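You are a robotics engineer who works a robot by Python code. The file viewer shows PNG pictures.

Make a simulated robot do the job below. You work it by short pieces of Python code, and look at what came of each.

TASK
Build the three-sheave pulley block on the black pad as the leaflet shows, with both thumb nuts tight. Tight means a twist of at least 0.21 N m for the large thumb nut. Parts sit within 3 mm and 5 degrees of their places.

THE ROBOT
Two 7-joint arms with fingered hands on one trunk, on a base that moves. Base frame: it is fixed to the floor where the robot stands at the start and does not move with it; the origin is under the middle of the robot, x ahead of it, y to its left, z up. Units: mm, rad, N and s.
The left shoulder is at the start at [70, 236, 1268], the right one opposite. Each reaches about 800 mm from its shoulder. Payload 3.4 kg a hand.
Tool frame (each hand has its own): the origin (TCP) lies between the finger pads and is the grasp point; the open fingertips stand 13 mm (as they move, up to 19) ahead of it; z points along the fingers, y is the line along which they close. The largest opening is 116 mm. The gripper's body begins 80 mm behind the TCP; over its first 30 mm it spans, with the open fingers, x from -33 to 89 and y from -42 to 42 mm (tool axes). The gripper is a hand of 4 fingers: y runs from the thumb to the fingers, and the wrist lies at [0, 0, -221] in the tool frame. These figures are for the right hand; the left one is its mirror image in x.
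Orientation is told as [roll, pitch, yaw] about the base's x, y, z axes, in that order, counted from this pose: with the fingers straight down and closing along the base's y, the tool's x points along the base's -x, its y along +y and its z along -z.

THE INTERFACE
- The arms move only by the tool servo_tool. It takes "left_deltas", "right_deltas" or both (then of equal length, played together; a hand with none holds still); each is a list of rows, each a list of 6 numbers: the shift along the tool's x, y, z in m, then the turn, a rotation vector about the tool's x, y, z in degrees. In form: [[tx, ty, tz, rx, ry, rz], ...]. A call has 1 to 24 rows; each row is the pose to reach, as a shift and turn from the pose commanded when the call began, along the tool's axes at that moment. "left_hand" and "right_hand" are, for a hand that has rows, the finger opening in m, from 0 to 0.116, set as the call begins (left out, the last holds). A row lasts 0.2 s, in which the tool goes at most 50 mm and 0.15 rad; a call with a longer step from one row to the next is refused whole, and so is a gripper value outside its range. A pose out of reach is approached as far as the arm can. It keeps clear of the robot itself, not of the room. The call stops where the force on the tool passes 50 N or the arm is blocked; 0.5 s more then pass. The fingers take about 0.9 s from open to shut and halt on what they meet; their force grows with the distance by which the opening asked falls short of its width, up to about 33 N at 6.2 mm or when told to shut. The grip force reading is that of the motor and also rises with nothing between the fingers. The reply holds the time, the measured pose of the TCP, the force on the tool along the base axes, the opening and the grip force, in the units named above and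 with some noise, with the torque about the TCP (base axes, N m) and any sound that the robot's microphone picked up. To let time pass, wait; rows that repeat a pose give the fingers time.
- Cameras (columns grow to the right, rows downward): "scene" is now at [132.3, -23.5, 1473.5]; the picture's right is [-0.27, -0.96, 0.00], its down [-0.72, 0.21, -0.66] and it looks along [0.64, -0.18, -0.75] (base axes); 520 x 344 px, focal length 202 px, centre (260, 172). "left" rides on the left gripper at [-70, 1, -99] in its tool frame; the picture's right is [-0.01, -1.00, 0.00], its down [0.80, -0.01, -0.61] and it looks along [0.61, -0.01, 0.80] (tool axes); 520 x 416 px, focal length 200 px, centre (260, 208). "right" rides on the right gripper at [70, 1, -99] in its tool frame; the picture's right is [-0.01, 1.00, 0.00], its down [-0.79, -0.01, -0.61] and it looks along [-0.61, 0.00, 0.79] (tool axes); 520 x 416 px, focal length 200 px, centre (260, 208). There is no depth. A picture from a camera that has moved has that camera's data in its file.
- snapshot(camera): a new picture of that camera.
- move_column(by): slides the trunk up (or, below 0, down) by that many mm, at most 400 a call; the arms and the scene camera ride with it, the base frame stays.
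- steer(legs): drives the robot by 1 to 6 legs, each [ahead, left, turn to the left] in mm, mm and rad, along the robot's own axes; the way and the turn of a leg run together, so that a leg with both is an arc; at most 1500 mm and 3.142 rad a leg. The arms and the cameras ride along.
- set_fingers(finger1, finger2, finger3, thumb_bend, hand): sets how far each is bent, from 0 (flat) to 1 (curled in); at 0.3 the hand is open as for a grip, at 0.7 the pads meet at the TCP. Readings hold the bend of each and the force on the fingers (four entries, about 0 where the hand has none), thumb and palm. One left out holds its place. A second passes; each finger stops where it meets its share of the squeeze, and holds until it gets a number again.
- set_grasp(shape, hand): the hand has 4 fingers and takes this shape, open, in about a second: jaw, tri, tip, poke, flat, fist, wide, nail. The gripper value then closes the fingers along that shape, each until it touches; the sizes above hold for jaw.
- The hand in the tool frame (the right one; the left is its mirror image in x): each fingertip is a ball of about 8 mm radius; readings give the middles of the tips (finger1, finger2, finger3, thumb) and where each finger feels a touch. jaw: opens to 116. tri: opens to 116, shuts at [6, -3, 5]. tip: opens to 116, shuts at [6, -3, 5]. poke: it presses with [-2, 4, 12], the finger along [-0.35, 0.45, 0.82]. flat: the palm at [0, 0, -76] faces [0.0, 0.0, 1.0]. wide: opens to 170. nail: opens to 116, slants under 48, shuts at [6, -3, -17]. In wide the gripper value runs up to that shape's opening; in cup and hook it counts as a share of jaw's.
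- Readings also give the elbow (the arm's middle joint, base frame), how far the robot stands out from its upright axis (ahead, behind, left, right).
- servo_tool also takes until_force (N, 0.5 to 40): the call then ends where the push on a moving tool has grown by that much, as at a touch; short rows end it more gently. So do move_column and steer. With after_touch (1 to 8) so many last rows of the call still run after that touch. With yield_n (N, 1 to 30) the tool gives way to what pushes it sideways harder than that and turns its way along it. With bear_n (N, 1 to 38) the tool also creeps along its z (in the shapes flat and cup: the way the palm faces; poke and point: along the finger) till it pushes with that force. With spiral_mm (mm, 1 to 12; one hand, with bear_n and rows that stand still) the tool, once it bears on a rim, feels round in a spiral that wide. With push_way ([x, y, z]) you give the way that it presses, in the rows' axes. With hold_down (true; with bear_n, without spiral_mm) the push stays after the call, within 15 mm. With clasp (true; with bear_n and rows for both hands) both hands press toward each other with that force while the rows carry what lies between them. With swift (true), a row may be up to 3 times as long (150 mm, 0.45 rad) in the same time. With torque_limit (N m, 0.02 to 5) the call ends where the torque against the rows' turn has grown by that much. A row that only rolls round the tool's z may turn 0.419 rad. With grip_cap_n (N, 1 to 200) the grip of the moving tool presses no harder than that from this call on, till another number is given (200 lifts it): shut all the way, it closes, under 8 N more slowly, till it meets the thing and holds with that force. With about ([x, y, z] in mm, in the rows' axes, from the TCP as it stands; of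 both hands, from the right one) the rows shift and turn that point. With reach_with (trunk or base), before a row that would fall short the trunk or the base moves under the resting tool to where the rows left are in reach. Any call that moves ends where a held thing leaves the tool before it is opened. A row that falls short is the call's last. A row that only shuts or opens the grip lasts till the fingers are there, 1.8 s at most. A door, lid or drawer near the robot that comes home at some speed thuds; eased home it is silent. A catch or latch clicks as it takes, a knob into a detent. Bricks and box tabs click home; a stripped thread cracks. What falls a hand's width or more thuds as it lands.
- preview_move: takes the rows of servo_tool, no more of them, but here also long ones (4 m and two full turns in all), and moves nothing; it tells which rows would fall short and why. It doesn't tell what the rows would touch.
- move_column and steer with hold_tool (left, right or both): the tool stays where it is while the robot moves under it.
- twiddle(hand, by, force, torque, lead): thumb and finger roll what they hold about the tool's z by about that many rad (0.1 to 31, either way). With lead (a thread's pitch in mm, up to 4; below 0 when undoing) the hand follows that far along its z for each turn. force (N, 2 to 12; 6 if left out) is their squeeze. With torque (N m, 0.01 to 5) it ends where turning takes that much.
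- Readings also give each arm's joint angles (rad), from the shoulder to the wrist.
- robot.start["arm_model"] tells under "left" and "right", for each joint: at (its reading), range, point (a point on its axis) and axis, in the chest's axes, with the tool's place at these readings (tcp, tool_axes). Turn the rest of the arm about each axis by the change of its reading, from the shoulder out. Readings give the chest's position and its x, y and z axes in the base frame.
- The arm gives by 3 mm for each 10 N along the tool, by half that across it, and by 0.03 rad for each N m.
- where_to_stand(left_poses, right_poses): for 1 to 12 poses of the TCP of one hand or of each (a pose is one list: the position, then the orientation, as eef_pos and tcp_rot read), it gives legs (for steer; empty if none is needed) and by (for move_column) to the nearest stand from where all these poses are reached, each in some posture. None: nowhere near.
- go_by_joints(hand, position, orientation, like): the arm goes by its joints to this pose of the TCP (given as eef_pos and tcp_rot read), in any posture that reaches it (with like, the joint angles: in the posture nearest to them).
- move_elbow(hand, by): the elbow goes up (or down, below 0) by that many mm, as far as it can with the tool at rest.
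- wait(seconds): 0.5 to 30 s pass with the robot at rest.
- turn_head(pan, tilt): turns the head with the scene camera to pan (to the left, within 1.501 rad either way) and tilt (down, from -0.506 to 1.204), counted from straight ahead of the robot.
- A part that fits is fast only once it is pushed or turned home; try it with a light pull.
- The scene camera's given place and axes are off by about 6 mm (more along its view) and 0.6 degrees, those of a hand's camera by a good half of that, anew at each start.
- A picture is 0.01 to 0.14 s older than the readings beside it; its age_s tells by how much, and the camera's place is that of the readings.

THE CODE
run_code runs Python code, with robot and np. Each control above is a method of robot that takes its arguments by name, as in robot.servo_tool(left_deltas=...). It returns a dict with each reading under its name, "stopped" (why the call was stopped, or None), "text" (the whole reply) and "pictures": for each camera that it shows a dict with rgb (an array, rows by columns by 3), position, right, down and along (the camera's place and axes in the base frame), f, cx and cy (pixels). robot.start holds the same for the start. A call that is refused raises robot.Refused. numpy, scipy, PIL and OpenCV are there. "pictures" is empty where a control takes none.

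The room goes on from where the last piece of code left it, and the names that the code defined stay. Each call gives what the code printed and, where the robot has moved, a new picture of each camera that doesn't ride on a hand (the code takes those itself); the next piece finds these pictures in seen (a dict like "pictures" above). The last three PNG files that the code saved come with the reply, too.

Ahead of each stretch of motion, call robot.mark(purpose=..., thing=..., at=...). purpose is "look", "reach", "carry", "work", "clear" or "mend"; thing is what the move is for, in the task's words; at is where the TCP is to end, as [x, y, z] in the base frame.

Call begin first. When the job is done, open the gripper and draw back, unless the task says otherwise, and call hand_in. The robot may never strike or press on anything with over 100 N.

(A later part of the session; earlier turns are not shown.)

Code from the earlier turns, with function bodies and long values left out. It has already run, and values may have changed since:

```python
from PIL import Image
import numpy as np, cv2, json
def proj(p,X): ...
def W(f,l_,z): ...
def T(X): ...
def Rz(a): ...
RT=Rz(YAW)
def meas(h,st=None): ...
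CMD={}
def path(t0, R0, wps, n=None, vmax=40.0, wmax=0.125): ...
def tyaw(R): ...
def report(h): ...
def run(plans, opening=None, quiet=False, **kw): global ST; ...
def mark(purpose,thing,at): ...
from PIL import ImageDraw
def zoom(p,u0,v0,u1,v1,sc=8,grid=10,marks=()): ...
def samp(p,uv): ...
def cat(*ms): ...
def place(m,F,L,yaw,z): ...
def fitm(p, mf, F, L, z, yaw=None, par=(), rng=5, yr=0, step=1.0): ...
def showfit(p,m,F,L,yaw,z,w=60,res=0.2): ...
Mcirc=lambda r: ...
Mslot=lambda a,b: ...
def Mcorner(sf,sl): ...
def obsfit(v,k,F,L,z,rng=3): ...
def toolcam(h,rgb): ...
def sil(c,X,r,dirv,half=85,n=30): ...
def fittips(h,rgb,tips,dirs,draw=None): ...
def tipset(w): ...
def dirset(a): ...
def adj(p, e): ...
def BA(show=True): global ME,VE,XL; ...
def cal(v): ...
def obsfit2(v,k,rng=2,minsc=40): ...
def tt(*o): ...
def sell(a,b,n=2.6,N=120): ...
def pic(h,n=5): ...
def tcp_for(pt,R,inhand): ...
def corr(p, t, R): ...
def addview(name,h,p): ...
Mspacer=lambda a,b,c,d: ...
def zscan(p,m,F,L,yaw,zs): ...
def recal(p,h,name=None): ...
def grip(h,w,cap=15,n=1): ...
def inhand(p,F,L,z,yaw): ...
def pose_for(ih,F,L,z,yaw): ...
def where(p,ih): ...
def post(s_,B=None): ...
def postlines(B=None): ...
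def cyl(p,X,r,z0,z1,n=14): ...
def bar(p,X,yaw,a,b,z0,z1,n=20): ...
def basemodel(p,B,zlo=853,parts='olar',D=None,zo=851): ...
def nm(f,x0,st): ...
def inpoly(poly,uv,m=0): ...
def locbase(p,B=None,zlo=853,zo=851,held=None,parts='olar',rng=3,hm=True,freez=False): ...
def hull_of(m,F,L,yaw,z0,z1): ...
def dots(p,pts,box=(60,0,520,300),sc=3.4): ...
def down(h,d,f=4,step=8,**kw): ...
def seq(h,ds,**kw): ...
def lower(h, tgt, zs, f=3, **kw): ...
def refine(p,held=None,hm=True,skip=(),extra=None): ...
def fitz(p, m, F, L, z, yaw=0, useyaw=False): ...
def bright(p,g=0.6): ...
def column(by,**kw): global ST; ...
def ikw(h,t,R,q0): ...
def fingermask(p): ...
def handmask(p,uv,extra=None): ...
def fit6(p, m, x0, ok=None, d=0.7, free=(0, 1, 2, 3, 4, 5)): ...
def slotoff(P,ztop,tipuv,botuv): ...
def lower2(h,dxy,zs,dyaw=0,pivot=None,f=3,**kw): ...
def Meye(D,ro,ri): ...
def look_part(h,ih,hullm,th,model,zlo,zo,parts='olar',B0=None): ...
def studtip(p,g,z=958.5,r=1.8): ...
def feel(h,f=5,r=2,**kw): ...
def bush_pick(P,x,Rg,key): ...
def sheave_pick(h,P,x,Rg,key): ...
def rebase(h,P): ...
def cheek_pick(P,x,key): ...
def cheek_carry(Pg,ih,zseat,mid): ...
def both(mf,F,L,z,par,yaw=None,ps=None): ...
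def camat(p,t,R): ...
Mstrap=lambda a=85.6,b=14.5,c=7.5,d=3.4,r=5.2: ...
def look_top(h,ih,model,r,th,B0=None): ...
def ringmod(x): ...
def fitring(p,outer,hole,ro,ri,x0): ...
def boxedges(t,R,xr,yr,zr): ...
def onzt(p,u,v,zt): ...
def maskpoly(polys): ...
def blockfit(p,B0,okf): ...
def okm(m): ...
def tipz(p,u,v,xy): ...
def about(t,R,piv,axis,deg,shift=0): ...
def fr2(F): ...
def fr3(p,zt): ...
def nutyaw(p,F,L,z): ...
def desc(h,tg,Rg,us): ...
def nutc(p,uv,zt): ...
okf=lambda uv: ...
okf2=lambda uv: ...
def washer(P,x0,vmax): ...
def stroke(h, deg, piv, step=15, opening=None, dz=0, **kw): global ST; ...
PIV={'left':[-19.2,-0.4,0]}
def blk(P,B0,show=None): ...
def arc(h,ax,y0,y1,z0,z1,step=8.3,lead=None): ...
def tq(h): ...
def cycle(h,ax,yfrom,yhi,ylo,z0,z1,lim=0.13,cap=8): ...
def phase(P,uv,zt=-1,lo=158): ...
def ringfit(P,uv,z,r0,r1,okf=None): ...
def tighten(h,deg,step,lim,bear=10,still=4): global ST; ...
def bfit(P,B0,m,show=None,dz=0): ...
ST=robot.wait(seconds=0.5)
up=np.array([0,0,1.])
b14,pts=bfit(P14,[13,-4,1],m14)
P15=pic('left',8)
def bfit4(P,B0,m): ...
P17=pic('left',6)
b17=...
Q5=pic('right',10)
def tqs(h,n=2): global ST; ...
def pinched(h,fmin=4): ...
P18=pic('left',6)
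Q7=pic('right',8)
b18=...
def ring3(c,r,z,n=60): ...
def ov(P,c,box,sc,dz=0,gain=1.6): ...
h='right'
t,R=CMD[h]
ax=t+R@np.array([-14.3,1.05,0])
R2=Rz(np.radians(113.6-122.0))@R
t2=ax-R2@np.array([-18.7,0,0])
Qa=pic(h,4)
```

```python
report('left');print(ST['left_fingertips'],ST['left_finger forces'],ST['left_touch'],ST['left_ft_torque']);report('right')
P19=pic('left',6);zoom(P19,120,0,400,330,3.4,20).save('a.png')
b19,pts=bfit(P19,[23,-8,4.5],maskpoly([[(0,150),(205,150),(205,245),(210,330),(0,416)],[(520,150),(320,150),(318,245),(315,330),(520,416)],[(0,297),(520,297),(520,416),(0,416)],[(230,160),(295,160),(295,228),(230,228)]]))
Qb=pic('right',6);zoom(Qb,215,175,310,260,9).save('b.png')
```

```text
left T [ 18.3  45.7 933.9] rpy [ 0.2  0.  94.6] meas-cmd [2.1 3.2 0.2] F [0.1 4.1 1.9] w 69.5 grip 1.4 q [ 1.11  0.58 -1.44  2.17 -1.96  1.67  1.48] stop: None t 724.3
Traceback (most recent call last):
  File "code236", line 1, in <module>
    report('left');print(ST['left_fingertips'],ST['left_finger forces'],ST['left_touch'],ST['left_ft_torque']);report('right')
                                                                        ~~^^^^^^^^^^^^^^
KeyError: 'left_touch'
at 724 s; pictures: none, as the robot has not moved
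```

```python
print(ST['text'])
P19=pic('left',6);zoom(P19,120,0,400,330,3.4,20).save('a.png')
b19,pts=bfit(P19,[23,-8,4.5],maskpoly([[(0,150),(205,150),(205,245),(210,330),(0,416)],[(520,150),(320,150),(318,245),(315,330),(520,416)],[(0,297),(520,297),(520,416),(0,416)],[(230,160),(295,160),(295,228),(230,228)]]))
Qb=pic('right',6);zoom(Qb,215,175,310,260,9).save('b.png')
```

```text
clock: 724.3
left_eef_pos: [619.6, -44.1, 933.9]
left_tcp_rot: [0.003, 0.0, 1.279]
left_ft_force: [1.6, 3.8, 1.9]
left_ft_torque: [-0.03, 0.02, 0.03]
left_width: 69.5
left_grip_force: 1.4
left_shape: tip
left_bend: [0.47, 0.43, 0.43, 0.48]
left_finger forces: [0.1, 0.0, 0.0, 0.1, 0.1, 0.1]
left_fingertips: [[-19.4, 40.6, 5.5], [19.5, 47.6, 5.4], [18.2, -47.6, 4.1], [-19.4, -41.9, 4.7]]
left_joint angles: [1.11, 0.578, -1.445, 2.173, -1.963, 1.674, 1.485]
left_elbow: [652.1, 257.8, 1131.9]
right_eef_pos: [587.7, -177.0, 953.4]
right_tcp_rot: [-0.004, 0.001, 1.61]
right_ft_force: [0.0, 0.8, -0.2]
right_ft_torque: [0.0, -0.02, -0.03]
right_width: 32.5
right_grip_force: 0.2
right_shape: tip
right_bend: [0.59, 0.59, 0.59, 0.59]
right_finger forces: [0.0, 0.0, 0.1, 0.1, 0.0, 0.1]
right_fingertips: [[19.5, 24.5, 4.9], [-20.1, 23.8, 4.8], [-19.3, -24.1, 3.8], [17.6, -25.3, 4.6]]
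right_joint angles: [1.189, 0.648, -1.45, 2.243, -1.887, 1.667, 1.293]
right_elbow: [486.8, -463.2, 1156.5]
right joints allow a turn about the tool's z of: [1.745, -4.363]
trunk travel left (down, up): [-746.0, 194.0]
robot x, y, heading: [288.9, -28.0, -0.23]
stands out: [395.0, 263.0, 423.0, 440.0]
chest position: [292.9, -30.6, 1240.6]
chest axes: [[0.9742, -0.2256, -0.0024], [0.2256, 0.9742, -0.0003], [0.0024, -0.0003, 1.0]]
head pan, tilt: [-0.278, 0.845]
block [24.46 -7.26  5.76] 30 127 [17.3 63.6] [ 31.6 -78.1]
at 724 s; pictures: a.png, b.png
```

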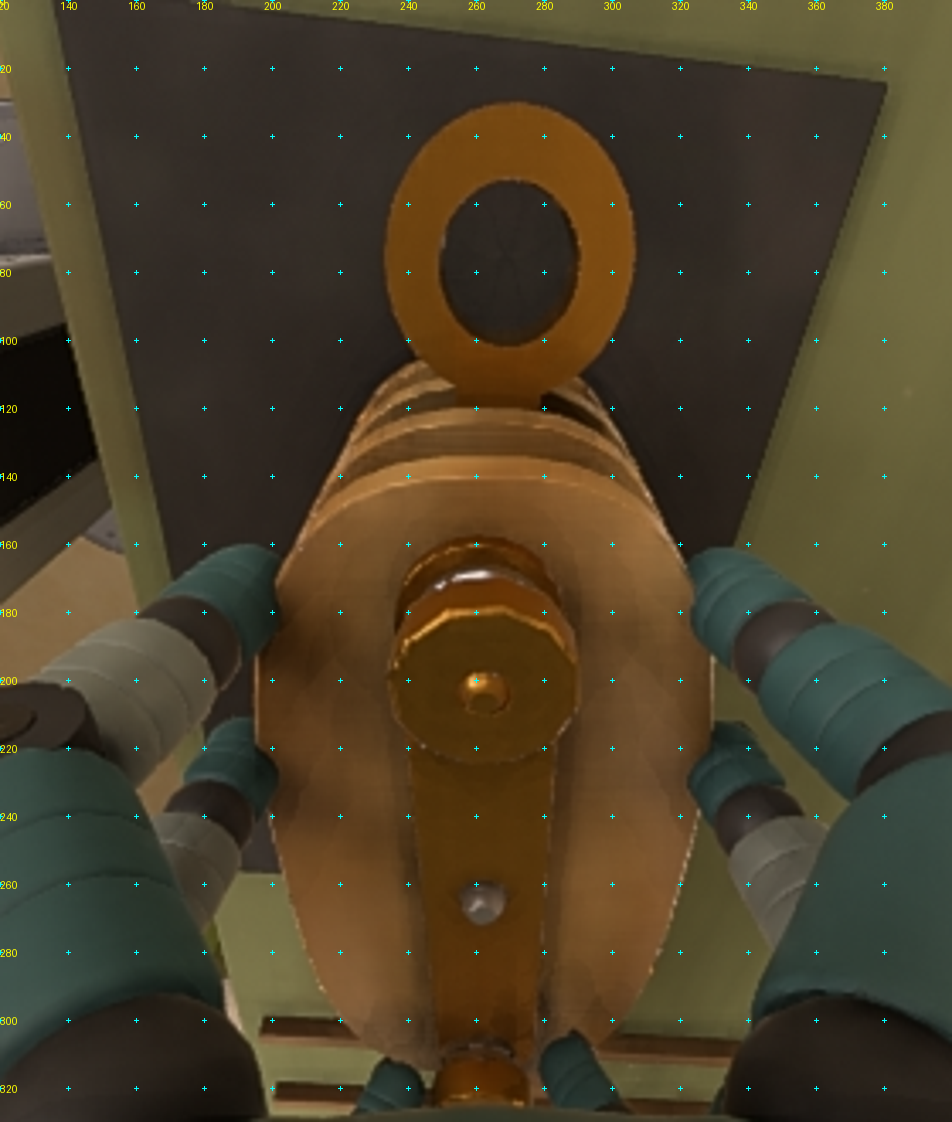

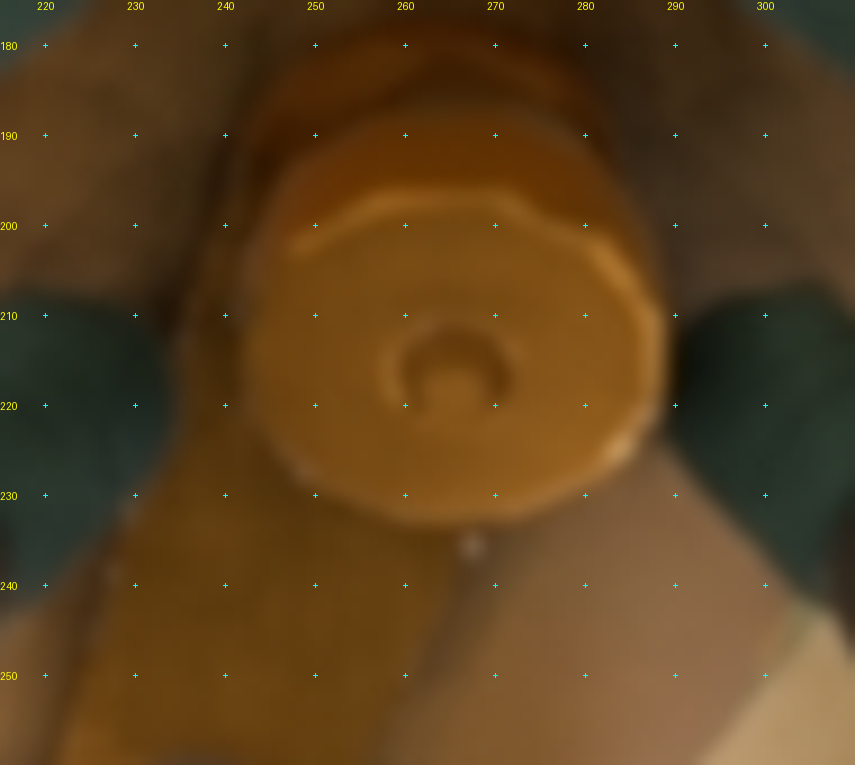

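```python
h='right';t,R=CMD[h];n_=onzt(Qb,265.5,216.3,-1.3);print(n_)
t2=t+R@np.array([n_[0]+18.9+.5,n_[1],0])
mark('mend','thumb nut',t2)
run({'left':[CMD['left']]*4,h:[(t,R)]+path(t,R,[(t2,R)],n=3)},{'left':90,h:38})
print(ST['left_fingertips'],ST['left_finger forces'],ST['right_finger forces'])
Qb=pic('right',6);zoom(Qb,215,175,310,260,9).save('b.png')
P19=pic('left',6);zoom(P19,120,0,400,330,3.4,20).save('a.png')
```

```text
[-10.411   2.369  -1.3  ]
left T [ 18.9  44.2 933.2] rpy [ 0.2  0.  94.6] meas-cmd [ 2.7  1.7 -0.5] F [0.  0.2 0.3] w 89.8 grip 0.1 q [ 1.11  0.58 -1.45  2.17 -1.96  1.67  1.48] stop: None t 726.3
right T [ 38.6 -98.2 954.2] rpy [ -0.2   0.  113.6] meas-cmd [ 1.7 -0.5 -1.2] F [-0.5  0.1 -0.1] w 36.9 grip 0.0 q [ 1.18  0.69 -1.45  2.26 -1.88  1.66  1.27] stop: None t 726.3
["left joints allow a turn about the tool's z of: [4.538, -1.745]", "right joints allow a turn about the tool's z of: [1.92, -4.363]"]
[[-18.9, 52.9, 4.6], [19.0, 53.1, 5.0], [19.2, -53.8, 5.0], [-19.4, -53.2, 4.8]] [0.0, 0.0, 0.0, 0.0, 0.0, 0.1] [0.0, 0.1, 0.0, 0.1, 0.1, 0.0]
at 726 s; pictures: scene, b.png, a.png
```

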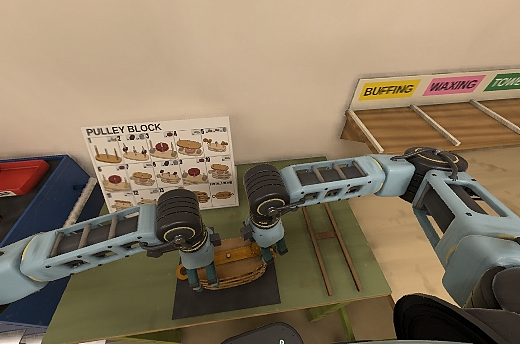

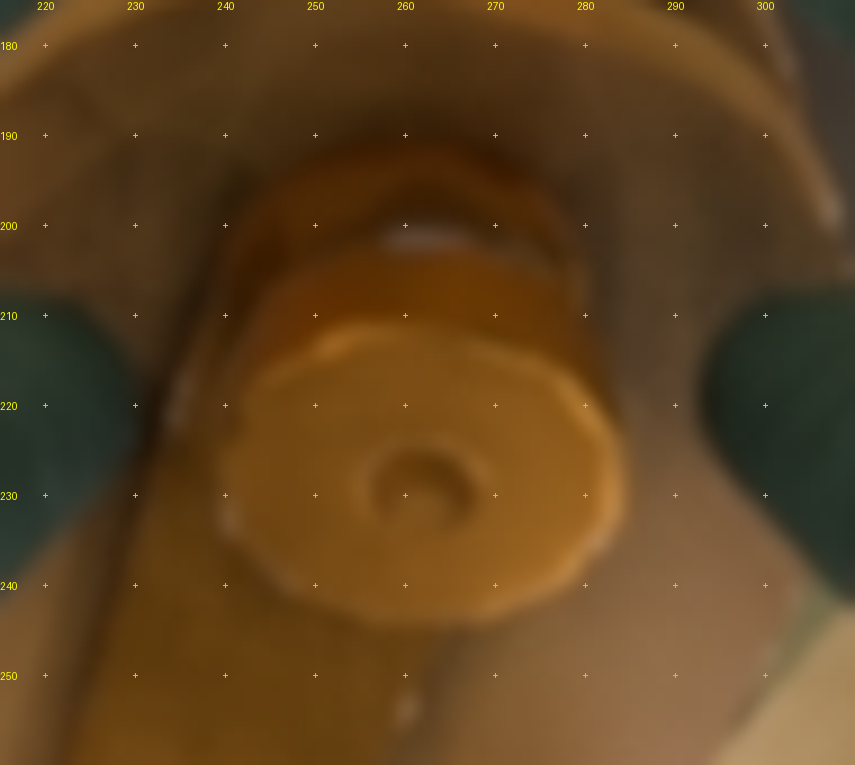

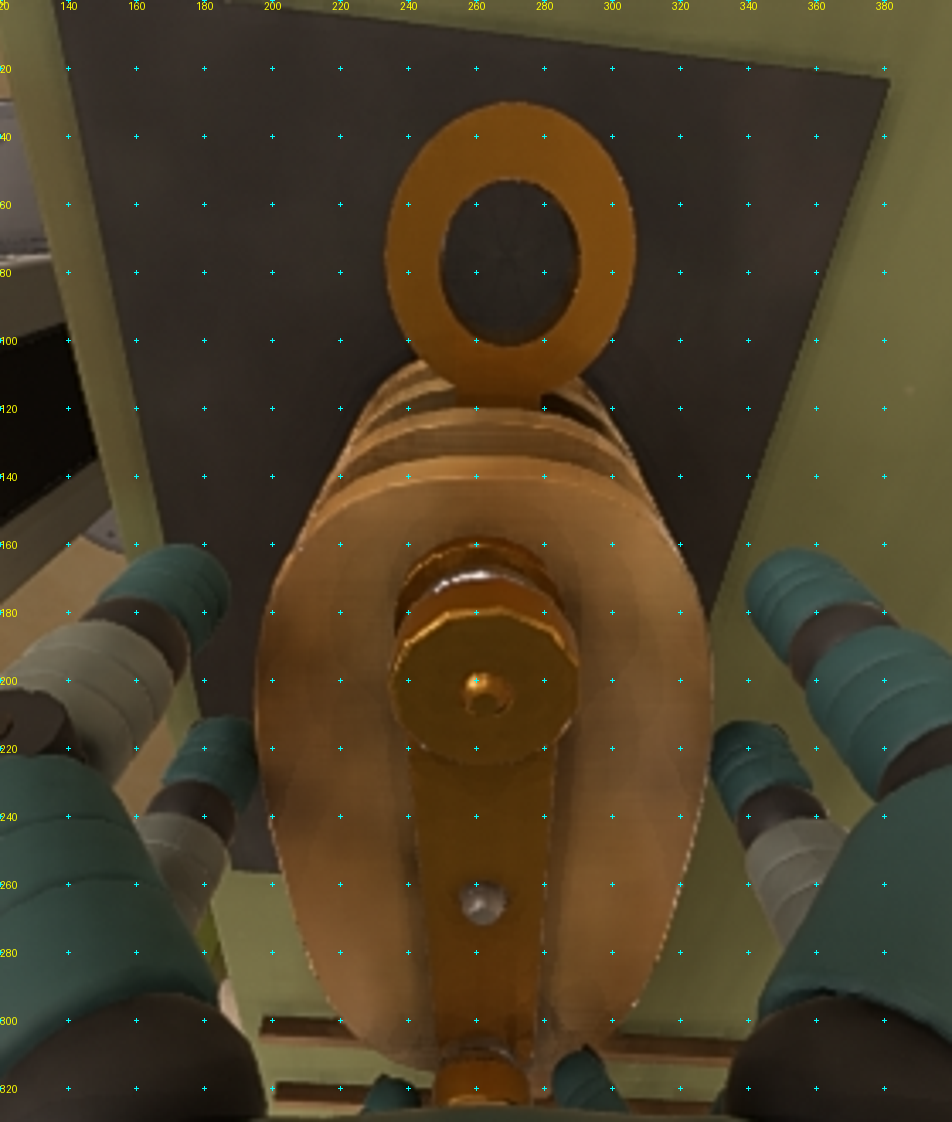

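```python
h='right';t,R=CMD[h];t2=t+R@np.array([-1.4,0.1,0])
mark('work','thumb nut',t2)
run({h:[(t+(t2-t)*.6,R),(t2,R)]},{h:30},quiet=True)
run({h:[CMD[h]]},{h:14},grip_cap_n=16);print(ST[h+'_fingertips'],ST[h+'_finger forces'],tq(h))
imsR=[pic(h,1)]
if pinched(h,8):
    m0=tq(h)[2]
    tighten(h,46,2,float(np.clip(0.25-m0,0.12,0.25)),bear=0,still=0) if 'right_touch' in ST else None
    print('left',ST['left_ft_force'],ST['left_finger forces']);imsR.append(pic(h,1))
run({h:[CMD[h]]},{h:40});print(ST[h+'_finger forces'],tq(h))
Q6=pic(h,6);imsR.append(Q6)
Image.fromarray(np.hstack([np.array(zoom(P,215,175,310,260,5)) for P in imsR])).save('a.png')
```

```text
right T [ 37.5 -97.  953. ] rpy [ -0.1   0.  113.8] meas-cmd [ 1.3 -0.5 -2.4] F [-1.  -0.6 -0.7] w 17.6 grip 16.1 q [ 1.19  0.68 -1.45  2.26 -1.88  1.66  1.27] stop: None t 728.5
["right joints allow a turn about the tool's z of: [1.92, -4.363]"]
[[18.7, 3.2, -1.0], [-19.3, 18.3, 4.4], [-19.0, -19.5, 4.9], [17.5, -9.3, 1.2]] [0.0, 15.2, 14.6, 0.1, 0.1, 0.0] [ 0.013 -0.029  0.017]
right T [ 21.2 -98.2 953.1] rpy [-0.5  0.  67.6] meas-cmd [0. 0. 0.] F [ 0.2 -0.5  0.5] w 14.1 grip 0.1 q [ 1.12  0.67 -1.4   2.31 -1.92  1.72  2.12] stop: None t 734.6
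tq [ 0.003 -0.023  0.037] [0.01, -0.03, 0.03] [[19.2, 15.3, 5.7], [-18.8, 15.4, 4.6], [-19.3, -14.7, 4.8], [18.4, -15.6, 4.6]] [0.0, 0.9, 0.6, 0.0, 0.1, 0.1] [None, [-21.2, 11.8, 5.1], [-20.3, -10.9, 4.5], None]
["right joints allow a turn about the tool's z of: [1.047, -5.061]"]
left [0.4, 0.3, 0.6] [0.0, 0.0, 0.1, 0.1, 0.1, 0.1]
right T [ 21.4 -98.  952.9] rpy [-0.6  0.  67.6] meas-cmd [ 0.2  0.2 -0.2] F [-0.  -0.4  1.3] w 40.4 grip 0.0 q [ 1.12  0.67 -1.4   2.31 -1.93  1.72  2.12] stop: None t 735.4
["right joints allow a turn about the tool's z of: [1.047, -5.061]"]
[0.0, 0.0, 0.0, 0.0, 0.0, 0.1] [-0.008  0.027  0.002]
at 735 s; pictures: scene, a.png
```

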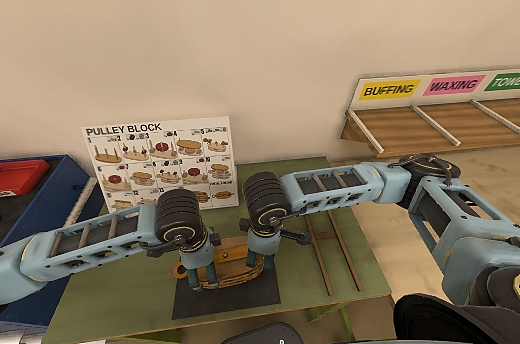

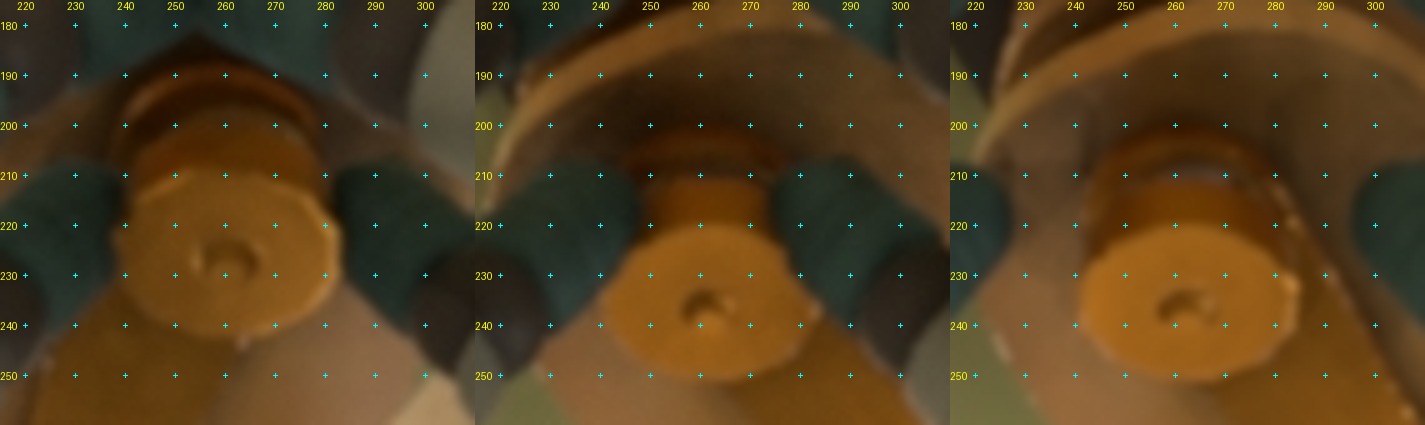

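```python
Q6=pic('right',10)
for zt in(-1.5,-.5):
    h_=onzt(Q6,262.5,236.3,zt);X=T(Q6['t']+Q6['R']@h_);f=nutyaw(Q6,*X);print(zt,h_.round(2),f,(Q6['R'].T@(W(*f[0][:2],X[2])-Q6['t'])).round(2),tyaw(Q6['R']))
P20=pic('left',6)
mL=maskpoly([[(0,150),(192,150),(197,245),(210,330),(0,416)],[(520,150),(333,150),(326,245),(315,330),(520,416)],[(0,297),(520,297),(520,416),(0,416)],[(230,155),(295,155),(295,228),(230,228)]])
b20,pts=bfit(P20,[26,-4,8],mL);dots(P20,pts,box=(120,0,400,330),sc=3.4).save('a.png')
print('block axis in left tool',(P20['R'].T@(W(*b20[:2],930)-P20['t'])).round(1))
zoom(Q6,215,185,310,270,9).save('b.png')
```

```text
-1.5 [-26.32   0.63  -1.5 ] (array([ 31.33, -72.44,  13.44,   5.7 ]), np.float64(40.45961380004883)) [-26.66   0.76  -1.5 ] [-0.644 -0.033 67.721]
-0.5 [-27.34   0.64  -0.5 ] (array([ 31.71, -71.51,  13.59,   5.68]), np.float64(40.47504425048828)) [-27.67   0.77  -0.5 ] [-0.644 -0.033 67.721]
block [27.34 -1.32  5.51] 36 160 [20.5 69.5] [ 34.2 -72.2]
block axis in left tool [45.9 -2.6  3.9]
at 735 s; pictures: a.png, b.png
```

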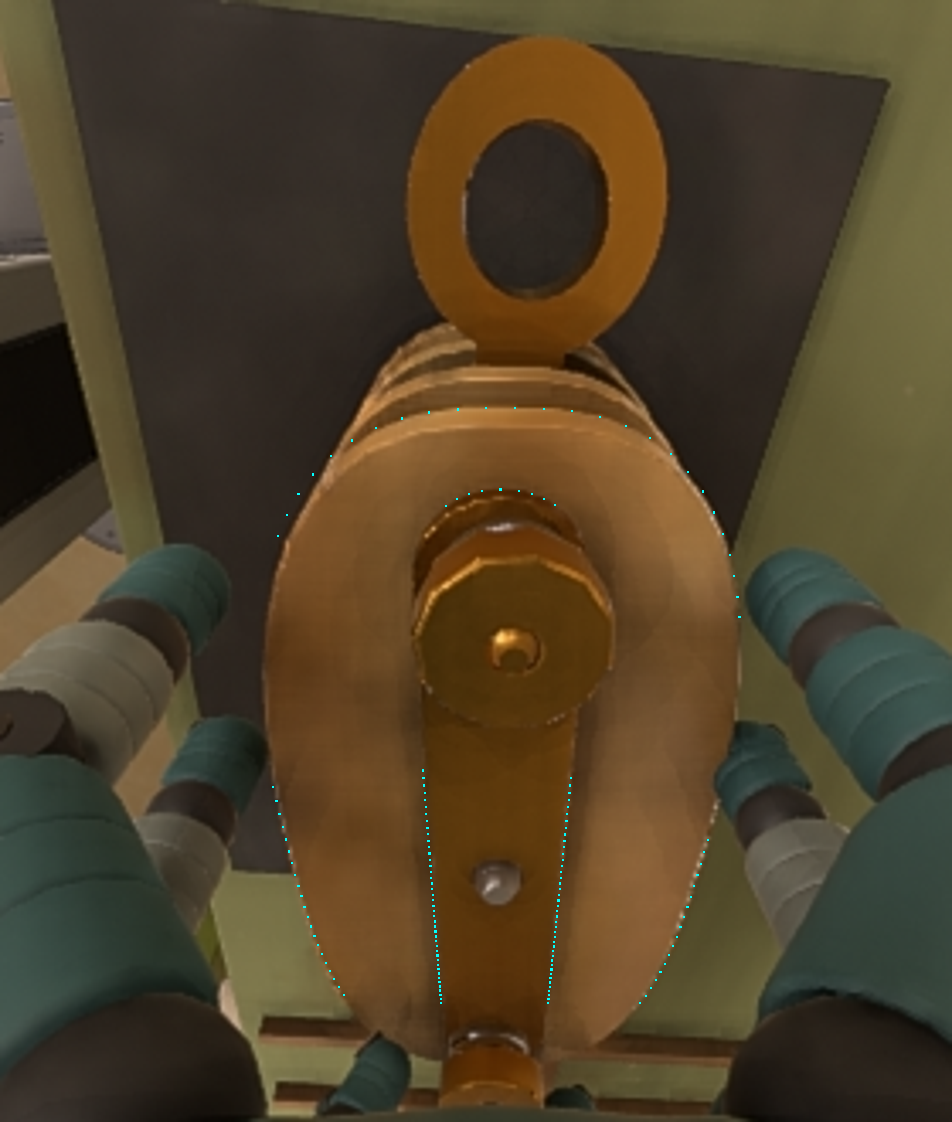

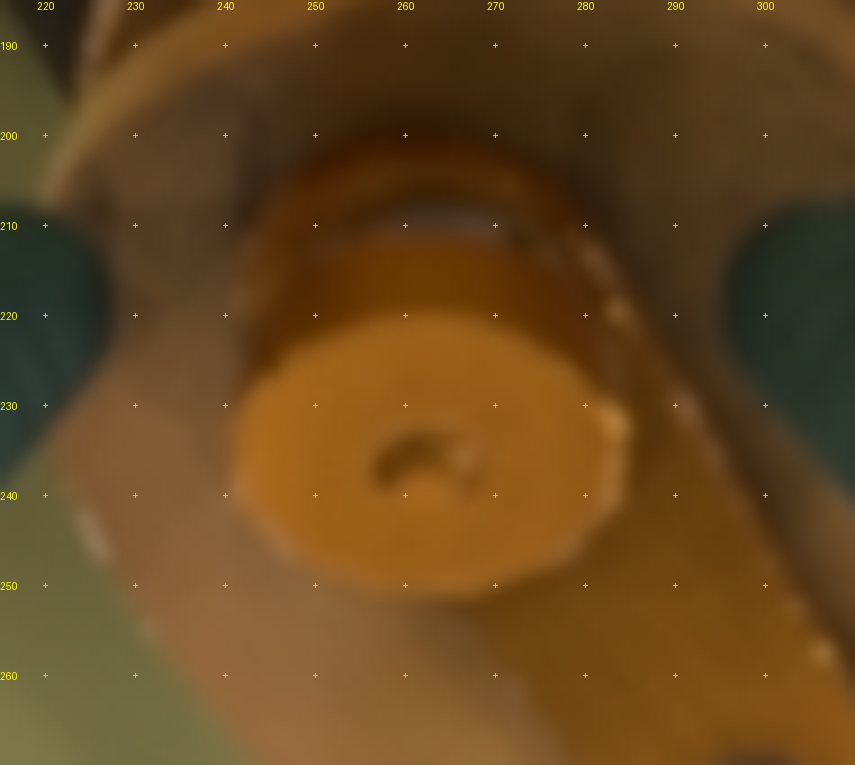

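```python
import time
h='right';t,R=CMD[h]
ax=t+R@np.array([-26.9,0.75,0]);R2=Rz(np.radians(125.7-67.7))@R;PIV['right']=[-19.0,0,0]
t2=ax-R2@np.array([-18.6,0,0]);t2[2]+=0.5
mark('mend','thumb nut',t2)
ps=[]
for k in(.08,.22,.38,.52,.66,.8,.92,1):
    Rk=Rz(np.radians(58*k))@R;c=t+R@np.array([-18.6,0,0]);c=c+(ax-c)*min(1,k*2.5);ps.append((c-Rk@np.array([-18.6,0,0])+up*.5*k,Rk))
w0=time.time();run({h:ps},{h:38});print('wall',time.time()-w0)
Qa=pic(h,8);zoom(Qa,215,175,310,260,9).save('a.png')
for zt in(-1.5,-.5):
    h_=onzt(Qa,262,227,zt);X=T(Qa['t']+Qa['R']@h_);f=nutyaw(Qa,*X);print(zt,f,(Qa['R'].T@(W(*f[0][:2],X[2])-Qa['t'])).round(2),tyaw(Qa['R']))
```

```text
Traceback (most recent call last):
  File "code241", line 9, in <module>
    w0=time.time();run({h:ps},{h:38});print('wall',time.time()-w0)
                   ~~~^^^^^^^^^^^^^^^
  File "code11", line 55, in run
    ST=robot.servo_tool(**a)
Refused: row 3 steps farther than a row can; nothing moved
at 735 s; pictures: scene
```

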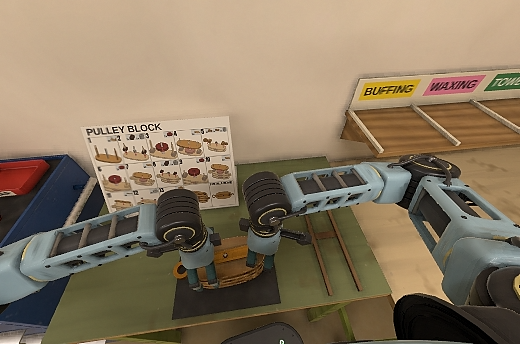

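```python
ps=[]
for k in(.07,.21,.35,.49,.63,.77,.91,1):
    Rk=Rz(np.radians(58*k))@R;c=t+R@np.array([-18.6,0,0]);c=c+(ax-c)*min(1,k*2.5);ps.append((c-Rk@np.array([-18.6,0,0])+up*.5*k,Rk))
w0=time.time();run({h:ps},{h:38});print('wall',time.time()-w0)
Qa=pic(h,8);zoom(Qa,215,175,310,260,9).save('a.png')
for zt in(-1.5,-.5):
    h_=onzt(Qa,262,227,zt);X=T(Qa['t']+Qa['R']@h_);f=nutyaw(Qa,*X);print(zt,f,(Qa['R'].T@(W(*f[0][:2],X[2])-Qa['t'])).round(2),tyaw(Qa['R']))
```

```text
right T [ 43.5 -87.8 955.1] rpy [ -0.4   0.1 125.9] meas-cmd [2.  0.4 1.5] F [-0.2  0.7 -0.4] w 37.6 grip 0.0 q [ 1.22  0.65 -1.46  2.22 -1.87  1.65  1.07] stop: None t 737.7
["right joints allow a turn about the tool's z of: [2.094, -4.014]"]
wall 15.009825468063354
-1.5 (array([ 32.61, -72.99,  13.11,   7.71]), np.float64(39.103424072265625)) [-17.11   0.05  -1.5 ] [ -0.51    0.095 125.775]
-0.5 (array([ 32.09, -72.24,  13.27,   7.96]), np.float64(39.10734176635742)) [-18.03   0.04  -0.49] [ -0.51    0.095 125.775]
at 738 s; pictures: scene, a.png
```

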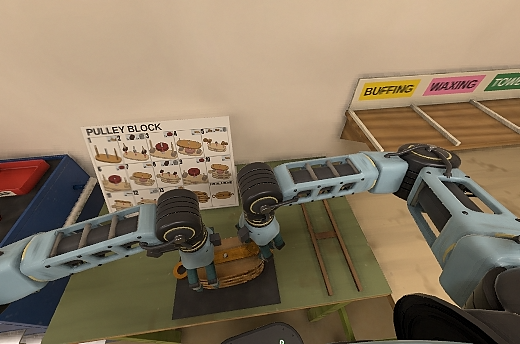

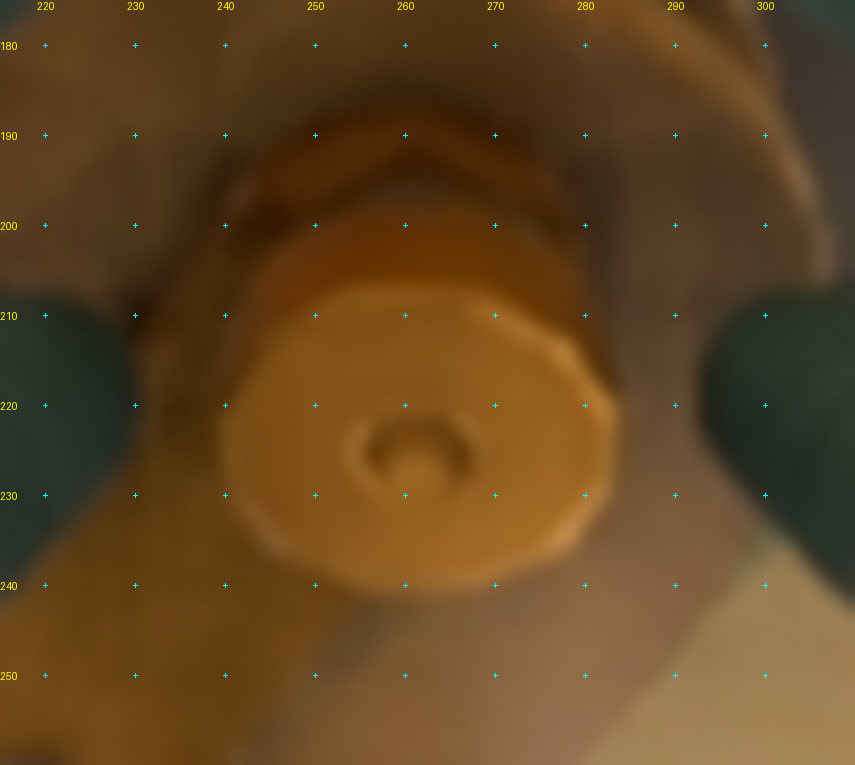

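```python
def stat(h,tag=''):
    ft=np.array(ST[h+'_fingertips']);i=(1,2) if h=='right' else (0,3)
    o='left' if h=='right' else 'right'
    print(tag,'t',ST['clock'],'yaw',tyaw(meas(h)[1])[2].round(1),'z',T(meas(h)[0])[2].round(1),'w',ST[h+'_width'],'gap',(ft[i[0],1]-ft[i[1],1]).round(1),'ff',[ST[h+'_finger forces'][j] for j in((1,2) if h=='right' else (0,4))],'F',(RT.T@np.array(ST[h+'_ft_force'])).round(1),'tq',tq(h)[2],'other',ST[o+'_finger forces'],'stop',bool(ST['stopped']))
    return ft[i[0],1]-ft[i[1],1]
def turn(h,deg,n,lim):
    global ST
    t,R=CMD[h];piv=np.array(PIV[h],float);w0=time.time()
    ST=robot.servo_tool(**{h+'_deltas':[[0,0,0,0,0,float(deg*(i+1)/n)] for i in range(n)]},about=[float(v) for v in piv],torque_limit=lim)
    if ST['stopped']: CMD[h]=meas(h)
    else: R2=R@Rz(np.radians(deg));CMD[h]=(t+R@piv-R2@piv,R2)
    return stat(h,'%.0fs'%(time.time()-w0))
h='right';mark('work','thumb nut',CMD[h][0])
run({h:[CMD[h]]},{h:15},grip_cap_n=11,quiet=True);g=stat(h,'closed')
seated=False
for k in range(6):
    if g<35.5 or not pinched(h,5): break
    g=turn(h,15,3,0.1)
    if ST['stopped'] or tq(h)[2]>0.13: seated=True;break
Qb=pic(h,1)
run({h:[CMD[h]]},{h:38},quiet=True);stat(h,'open');print(seated)
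Q6=pic(h,6)
Image.fromarray(np.hstack([np.array(zoom(P,215,175,310,260,7)) for P in(Qb,Q6)])).save('a.png')
```

```text
closed t 739.4 yaw 125.8 z 955.3 w 18.6 gap 38.5 ff [9.3, 9.4] F [-0.6 -0.4 -0.5] tq -0.004 other [0.0, 0.0, 0.2, 0.0, 0.0, 0.0] stop False
9s t 740.7 yaw 110.6 z 955.5 w 18.4 gap 36.9 ff [8.6, 8.5] F [-0.1 -0.5  0. ] tq 0.044 other [0.0, 0.0, 0.1, 0.1, 0.0, 0.0] stop False
9s t 741.9 yaw 96.0 z 955.2 w 18.4 gap 36.9 ff [10.2, 9.7] F [-0.2 -0.1  1. ] tq 0.176 other [0.0, 0.0, 0.3, 0.1, 0.0, 0.1] stop False
open t 742.8 yaw 95.6 z 954.7 w 38.5 gap 54.2 ff [0.0, 0.1] F [ 0.2 -0.1  0.6] tq 0.003 other [0.1, 0.0, 0.4, 0.0, 0.1, 0.0] stop False
True
at 743 s; pictures: scene, a.png
```

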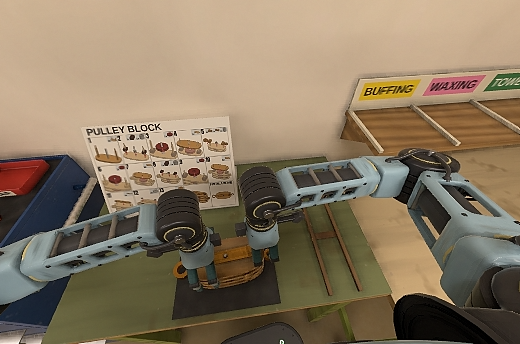

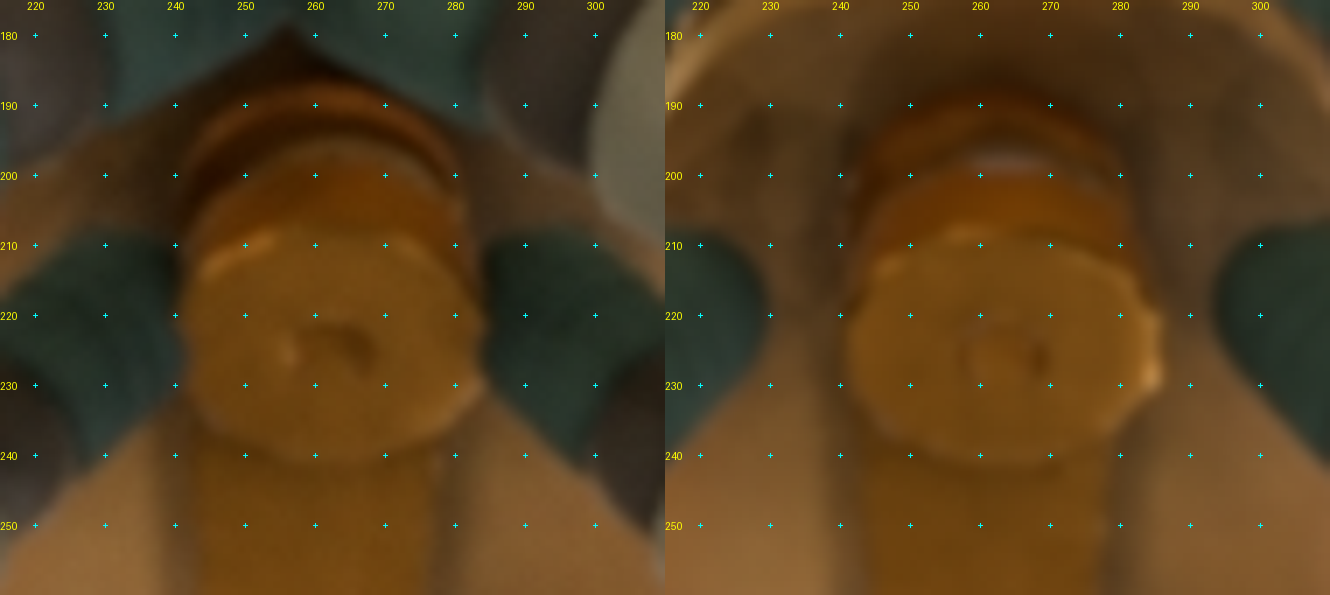

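```python
def final(h,cap=20,goal=0.29,step=1.5,nmax=8,op=14):
    run({h:[CMD[h]]},{h:op},grip_cap_n=cap,quiet=True);g=stat(h,'closed');best=0
    for k in range(nmax):
        if g<33.5 or not pinched(h,10): print('grip weak');break
        m=tq(h)[2]
        g=turn(h,step*(1.6 if m<0.12 else 1),2,float(np.clip(goal+0.05-m,0.05,0.4)));m=tq(h)[2];best=max(best,m)
        if m>=goal or ST['stopped']: break
    P=pic(h,1)
    run({h:[CMD[h]]},{h:38},quiet=True);stat(h,'open');print('best',best)
    return P
h='right';t,R=CMD[h];CMD0=(t+R@np.array([0,.8,0]),R)
mark('work','thumb nut',CMD0[0])
run({h:[CMD0]},{h:31},quiet=True)
Qb=final(h);Q6=pic(h,6)
Image.fromarray(np.hstack([np.array(zoom(P,215,175,310,260,7)) for P in(Qb,Q6)])).save('a.png')
```

```text
closed t 745.6 yaw 95.6 z 955.8 w 15.2 gap 33.4 ff [1.1, 1.0] F [-0.8 -0.2  0.7] tq -0.045 other [0.1, 0.0, 0.2, 0.0, 0.0, 0.0] stop False
grip weak
open t 746.6 yaw 95.6 z 955.6 w 39.3 gap 54.8 ff [0.0, 0.1] F [-0.4 -0.5 -0.1] tq 0.032 other [0.0, 0.0, 0.3, 0.0, 0.0, 0.0] stop False
best 0
at 747 s; pictures: scene, a.png
```

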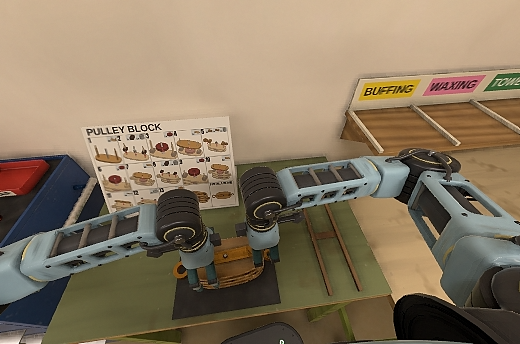

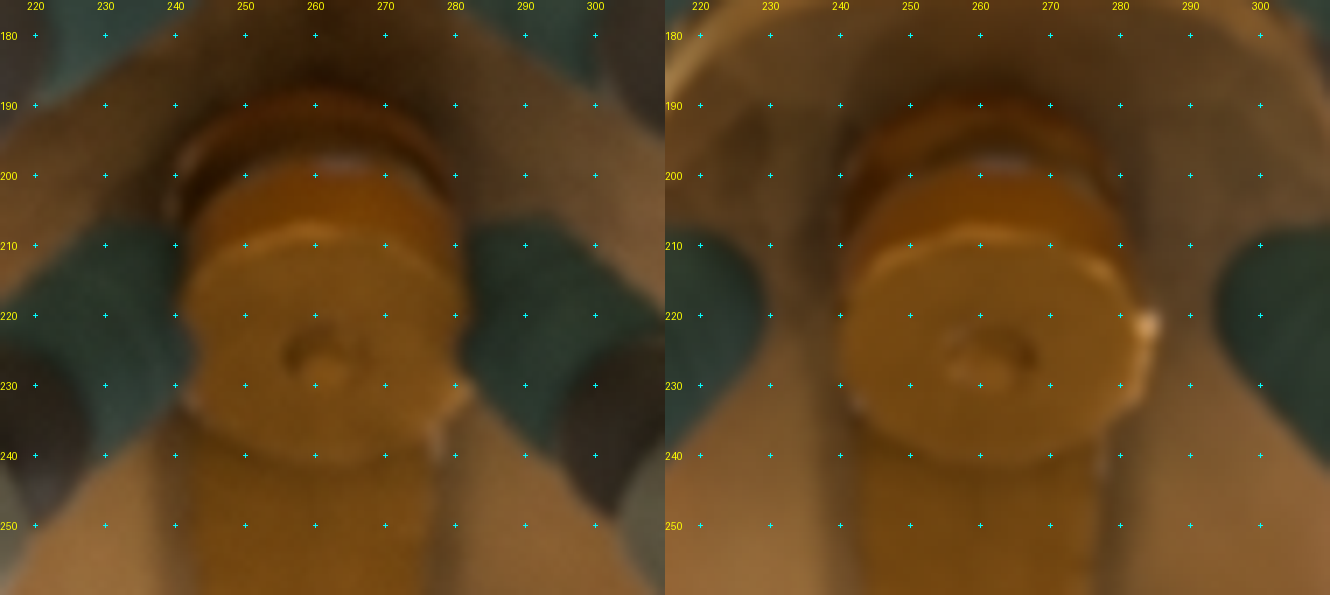

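```python
def final(h,cap=12,goal=0.28,nmax=7,op=15,cap2=None):
    run({h:[CMD[h]]},{h:op},grip_cap_n=cap,quiet=True);g=stat(h,'closed');best=0
    for k in range(nmax):
        if g<34.5 or not pinched(h,6): print('grip weak');break
        m=tq(h)[2]
        g=turn(h,float(np.clip((goal+.01-m)/0.035,1.5,5)),2,float(np.clip(goal+0.06-m,0.06,0.4)));m=tq(h)[2];best=max(best,m)
        if m>=goal or ST['stopped']: break
    P=pic(h,1)
    run({h:[CMD[h]]},{h:34},quiet=True);stat(h,'open');print('best',best)
    return P
X=T(Q6['t']+Q6['R']@onzt(Q6,261.5,226,0));print(onzt(Q6,261.5,226,0),nutyaw(Q6,*X),tyaw(Q6['R']))
Q6a=Q6
Qb=final('right');Q6=pic(h,6)
X=T(Q6['t']+Q6['R']@onzt(Q6,261.5,226,0));print(nutyaw(Q6,*X),tyaw(Q6['R']))
Image.fromarray(np.hstack([np.array(zoom(P,215,175,310,260,7)) for P in(Qb,Q6)])).save('a.png')
```

```text
[-19.083   0.05    0.   ] (array([ 30.26, -71.84,  13.66,   0.88]), np.float64(33.80870056152344)) [-0.271 -0.307 95.629]
closed t 748.4 yaw 95.6 z 956.2 w 14.6 gap 35.0 ff [1.8, 1.5] F [-0.1 -0.3  1.6] tq -0.003 other [0.0, 0.1, 0.2, 0.0, 0.0, 0.1] stop False
grip weak
open t 749.1 yaw 95.6 z 955.7 w 33.5 gap 52.1 ff [0.0, 0.0] F [ 1.1 -0.6 -0.2] tq 0.05 other [0.0, 0.0, 0.1, 0.1, 0.0, 0.0] stop False
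best 0
(array([ 30.24, -71.75,  13.62,   1.36]), np.float64(32.73139190673828)) [-0.269 -0.306 95.631]
at 749 s; pictures: scene, a.png
```

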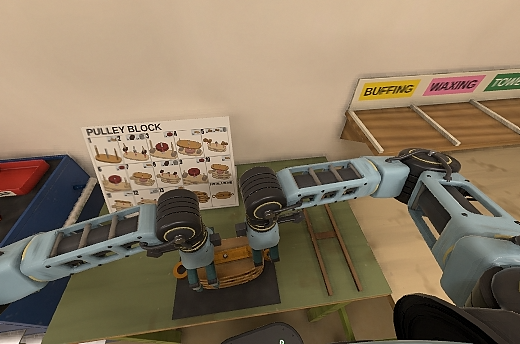

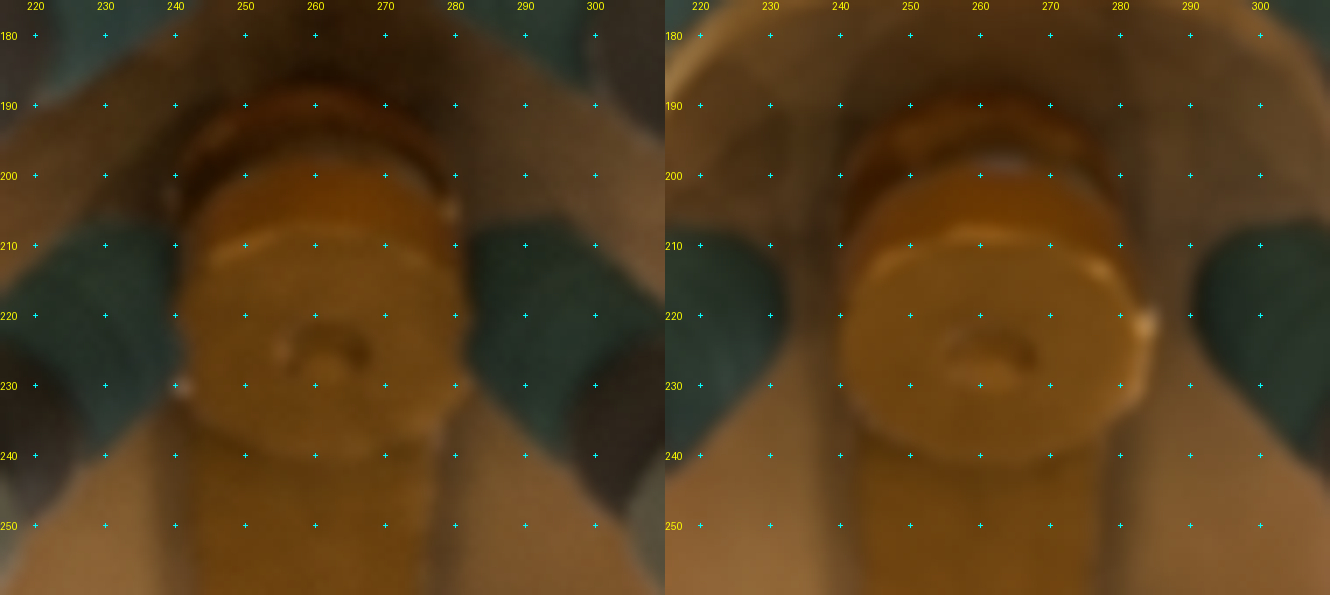

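```python
h='right';t,R=CMD[h]
mark('work','thumb nut',t-up*1.2)
Rn=Rz(np.radians(-3))@R;c=t+R@np.array(PIV[h])
run({h:[(c-Rn@np.array(PIV[h])-up*1.2,Rn)]},{h:28},quiet=True)
run({h:[CMD[h]]},{h:6},grip_cap_n=13,quiet=True);g=stat(h,'closed');print(ST['right_fingertips'],ST.get('right_touch'),ST['right_grip_force'])
best=0;goal=.28
for k in range(7):
    if g<31 or not pinched(h,7): print('grip weak');break
    m=tq(h)[2]
    g=turn(h,float(np.clip((goal+.01-m)/0.035,1.5,5)),2,float(np.clip(goal+0.06-m,0.06,0.4)));m=tq(h)[2];best=max(best,m);print(ST['right_fingertips'][1:3],ST.get('right_touch'))
    if m>=goal or ST['stopped']: break
Qb=pic(h,1)
run({h:[CMD[h]]},{h:34},quiet=True);stat(h,'open');print('best',best)
Q6=pic(h,6)
X=T(Q6['t']+Q6['R']@onzt(Q6,261.5,226,0));print(nutyaw(Q6,*X),tyaw(Q6['R']))
Image.fromarray(np.hstack([np.array(zoom(P,215,175,310,260,7)) for P in(Qb,Q6)])).save('a.png')
```

```text
closed t 755.3 yaw 92.9 z 953.4 w 12.5 gap 35.0 ff [13.0, 12.6] F [ 0.2 -0.5  0.3] tq 0.023 other [0.0, 0.1, 0.4, 0.1, 0.1, 0.0] stop False
[[18.8, 4.2, 0.5], [-19.7, 17.8, 4.8], [-19.6, -17.2, 4.7], [17.8, -5.7, 1.9]] [None, [-19.1, 12.8, 4.7], [-18.4, -13.3, 4.8], None] 12.5
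8s t 756.4 yaw 87.9 z 953.4 w 11.4 gap 30.5 ff [11.2, 10.8] F [-0.6  1.  -1. ] tq 0.028 other [0.0, 0.0, 0.1, 0.0, 0.0, 0.1] stop False
[[-19.4, 15.3, 4.1], [-19.5, -15.2, 4.1]] [None, [-19.0, 13.7, 4.2], [-18.1, -13.0, 4.0], None]
grip weak
open t 757.5 yaw 87.7 z 951.5 w 33.4 gap 50.9 ff [0.0, 0.0] F [-0.5  0.   0. ] tq -0.0 other [0.1, 0.0, 0.2, 0.0, 0.0, 0.0] stop False
best 0.028
(array([ 30.62, -71.4 ,  13.81,  24.3 ]), np.float64(32.04517364501953)) [-0.463 -0.266 87.646]
at 758 s; pictures: scene, a.png
```

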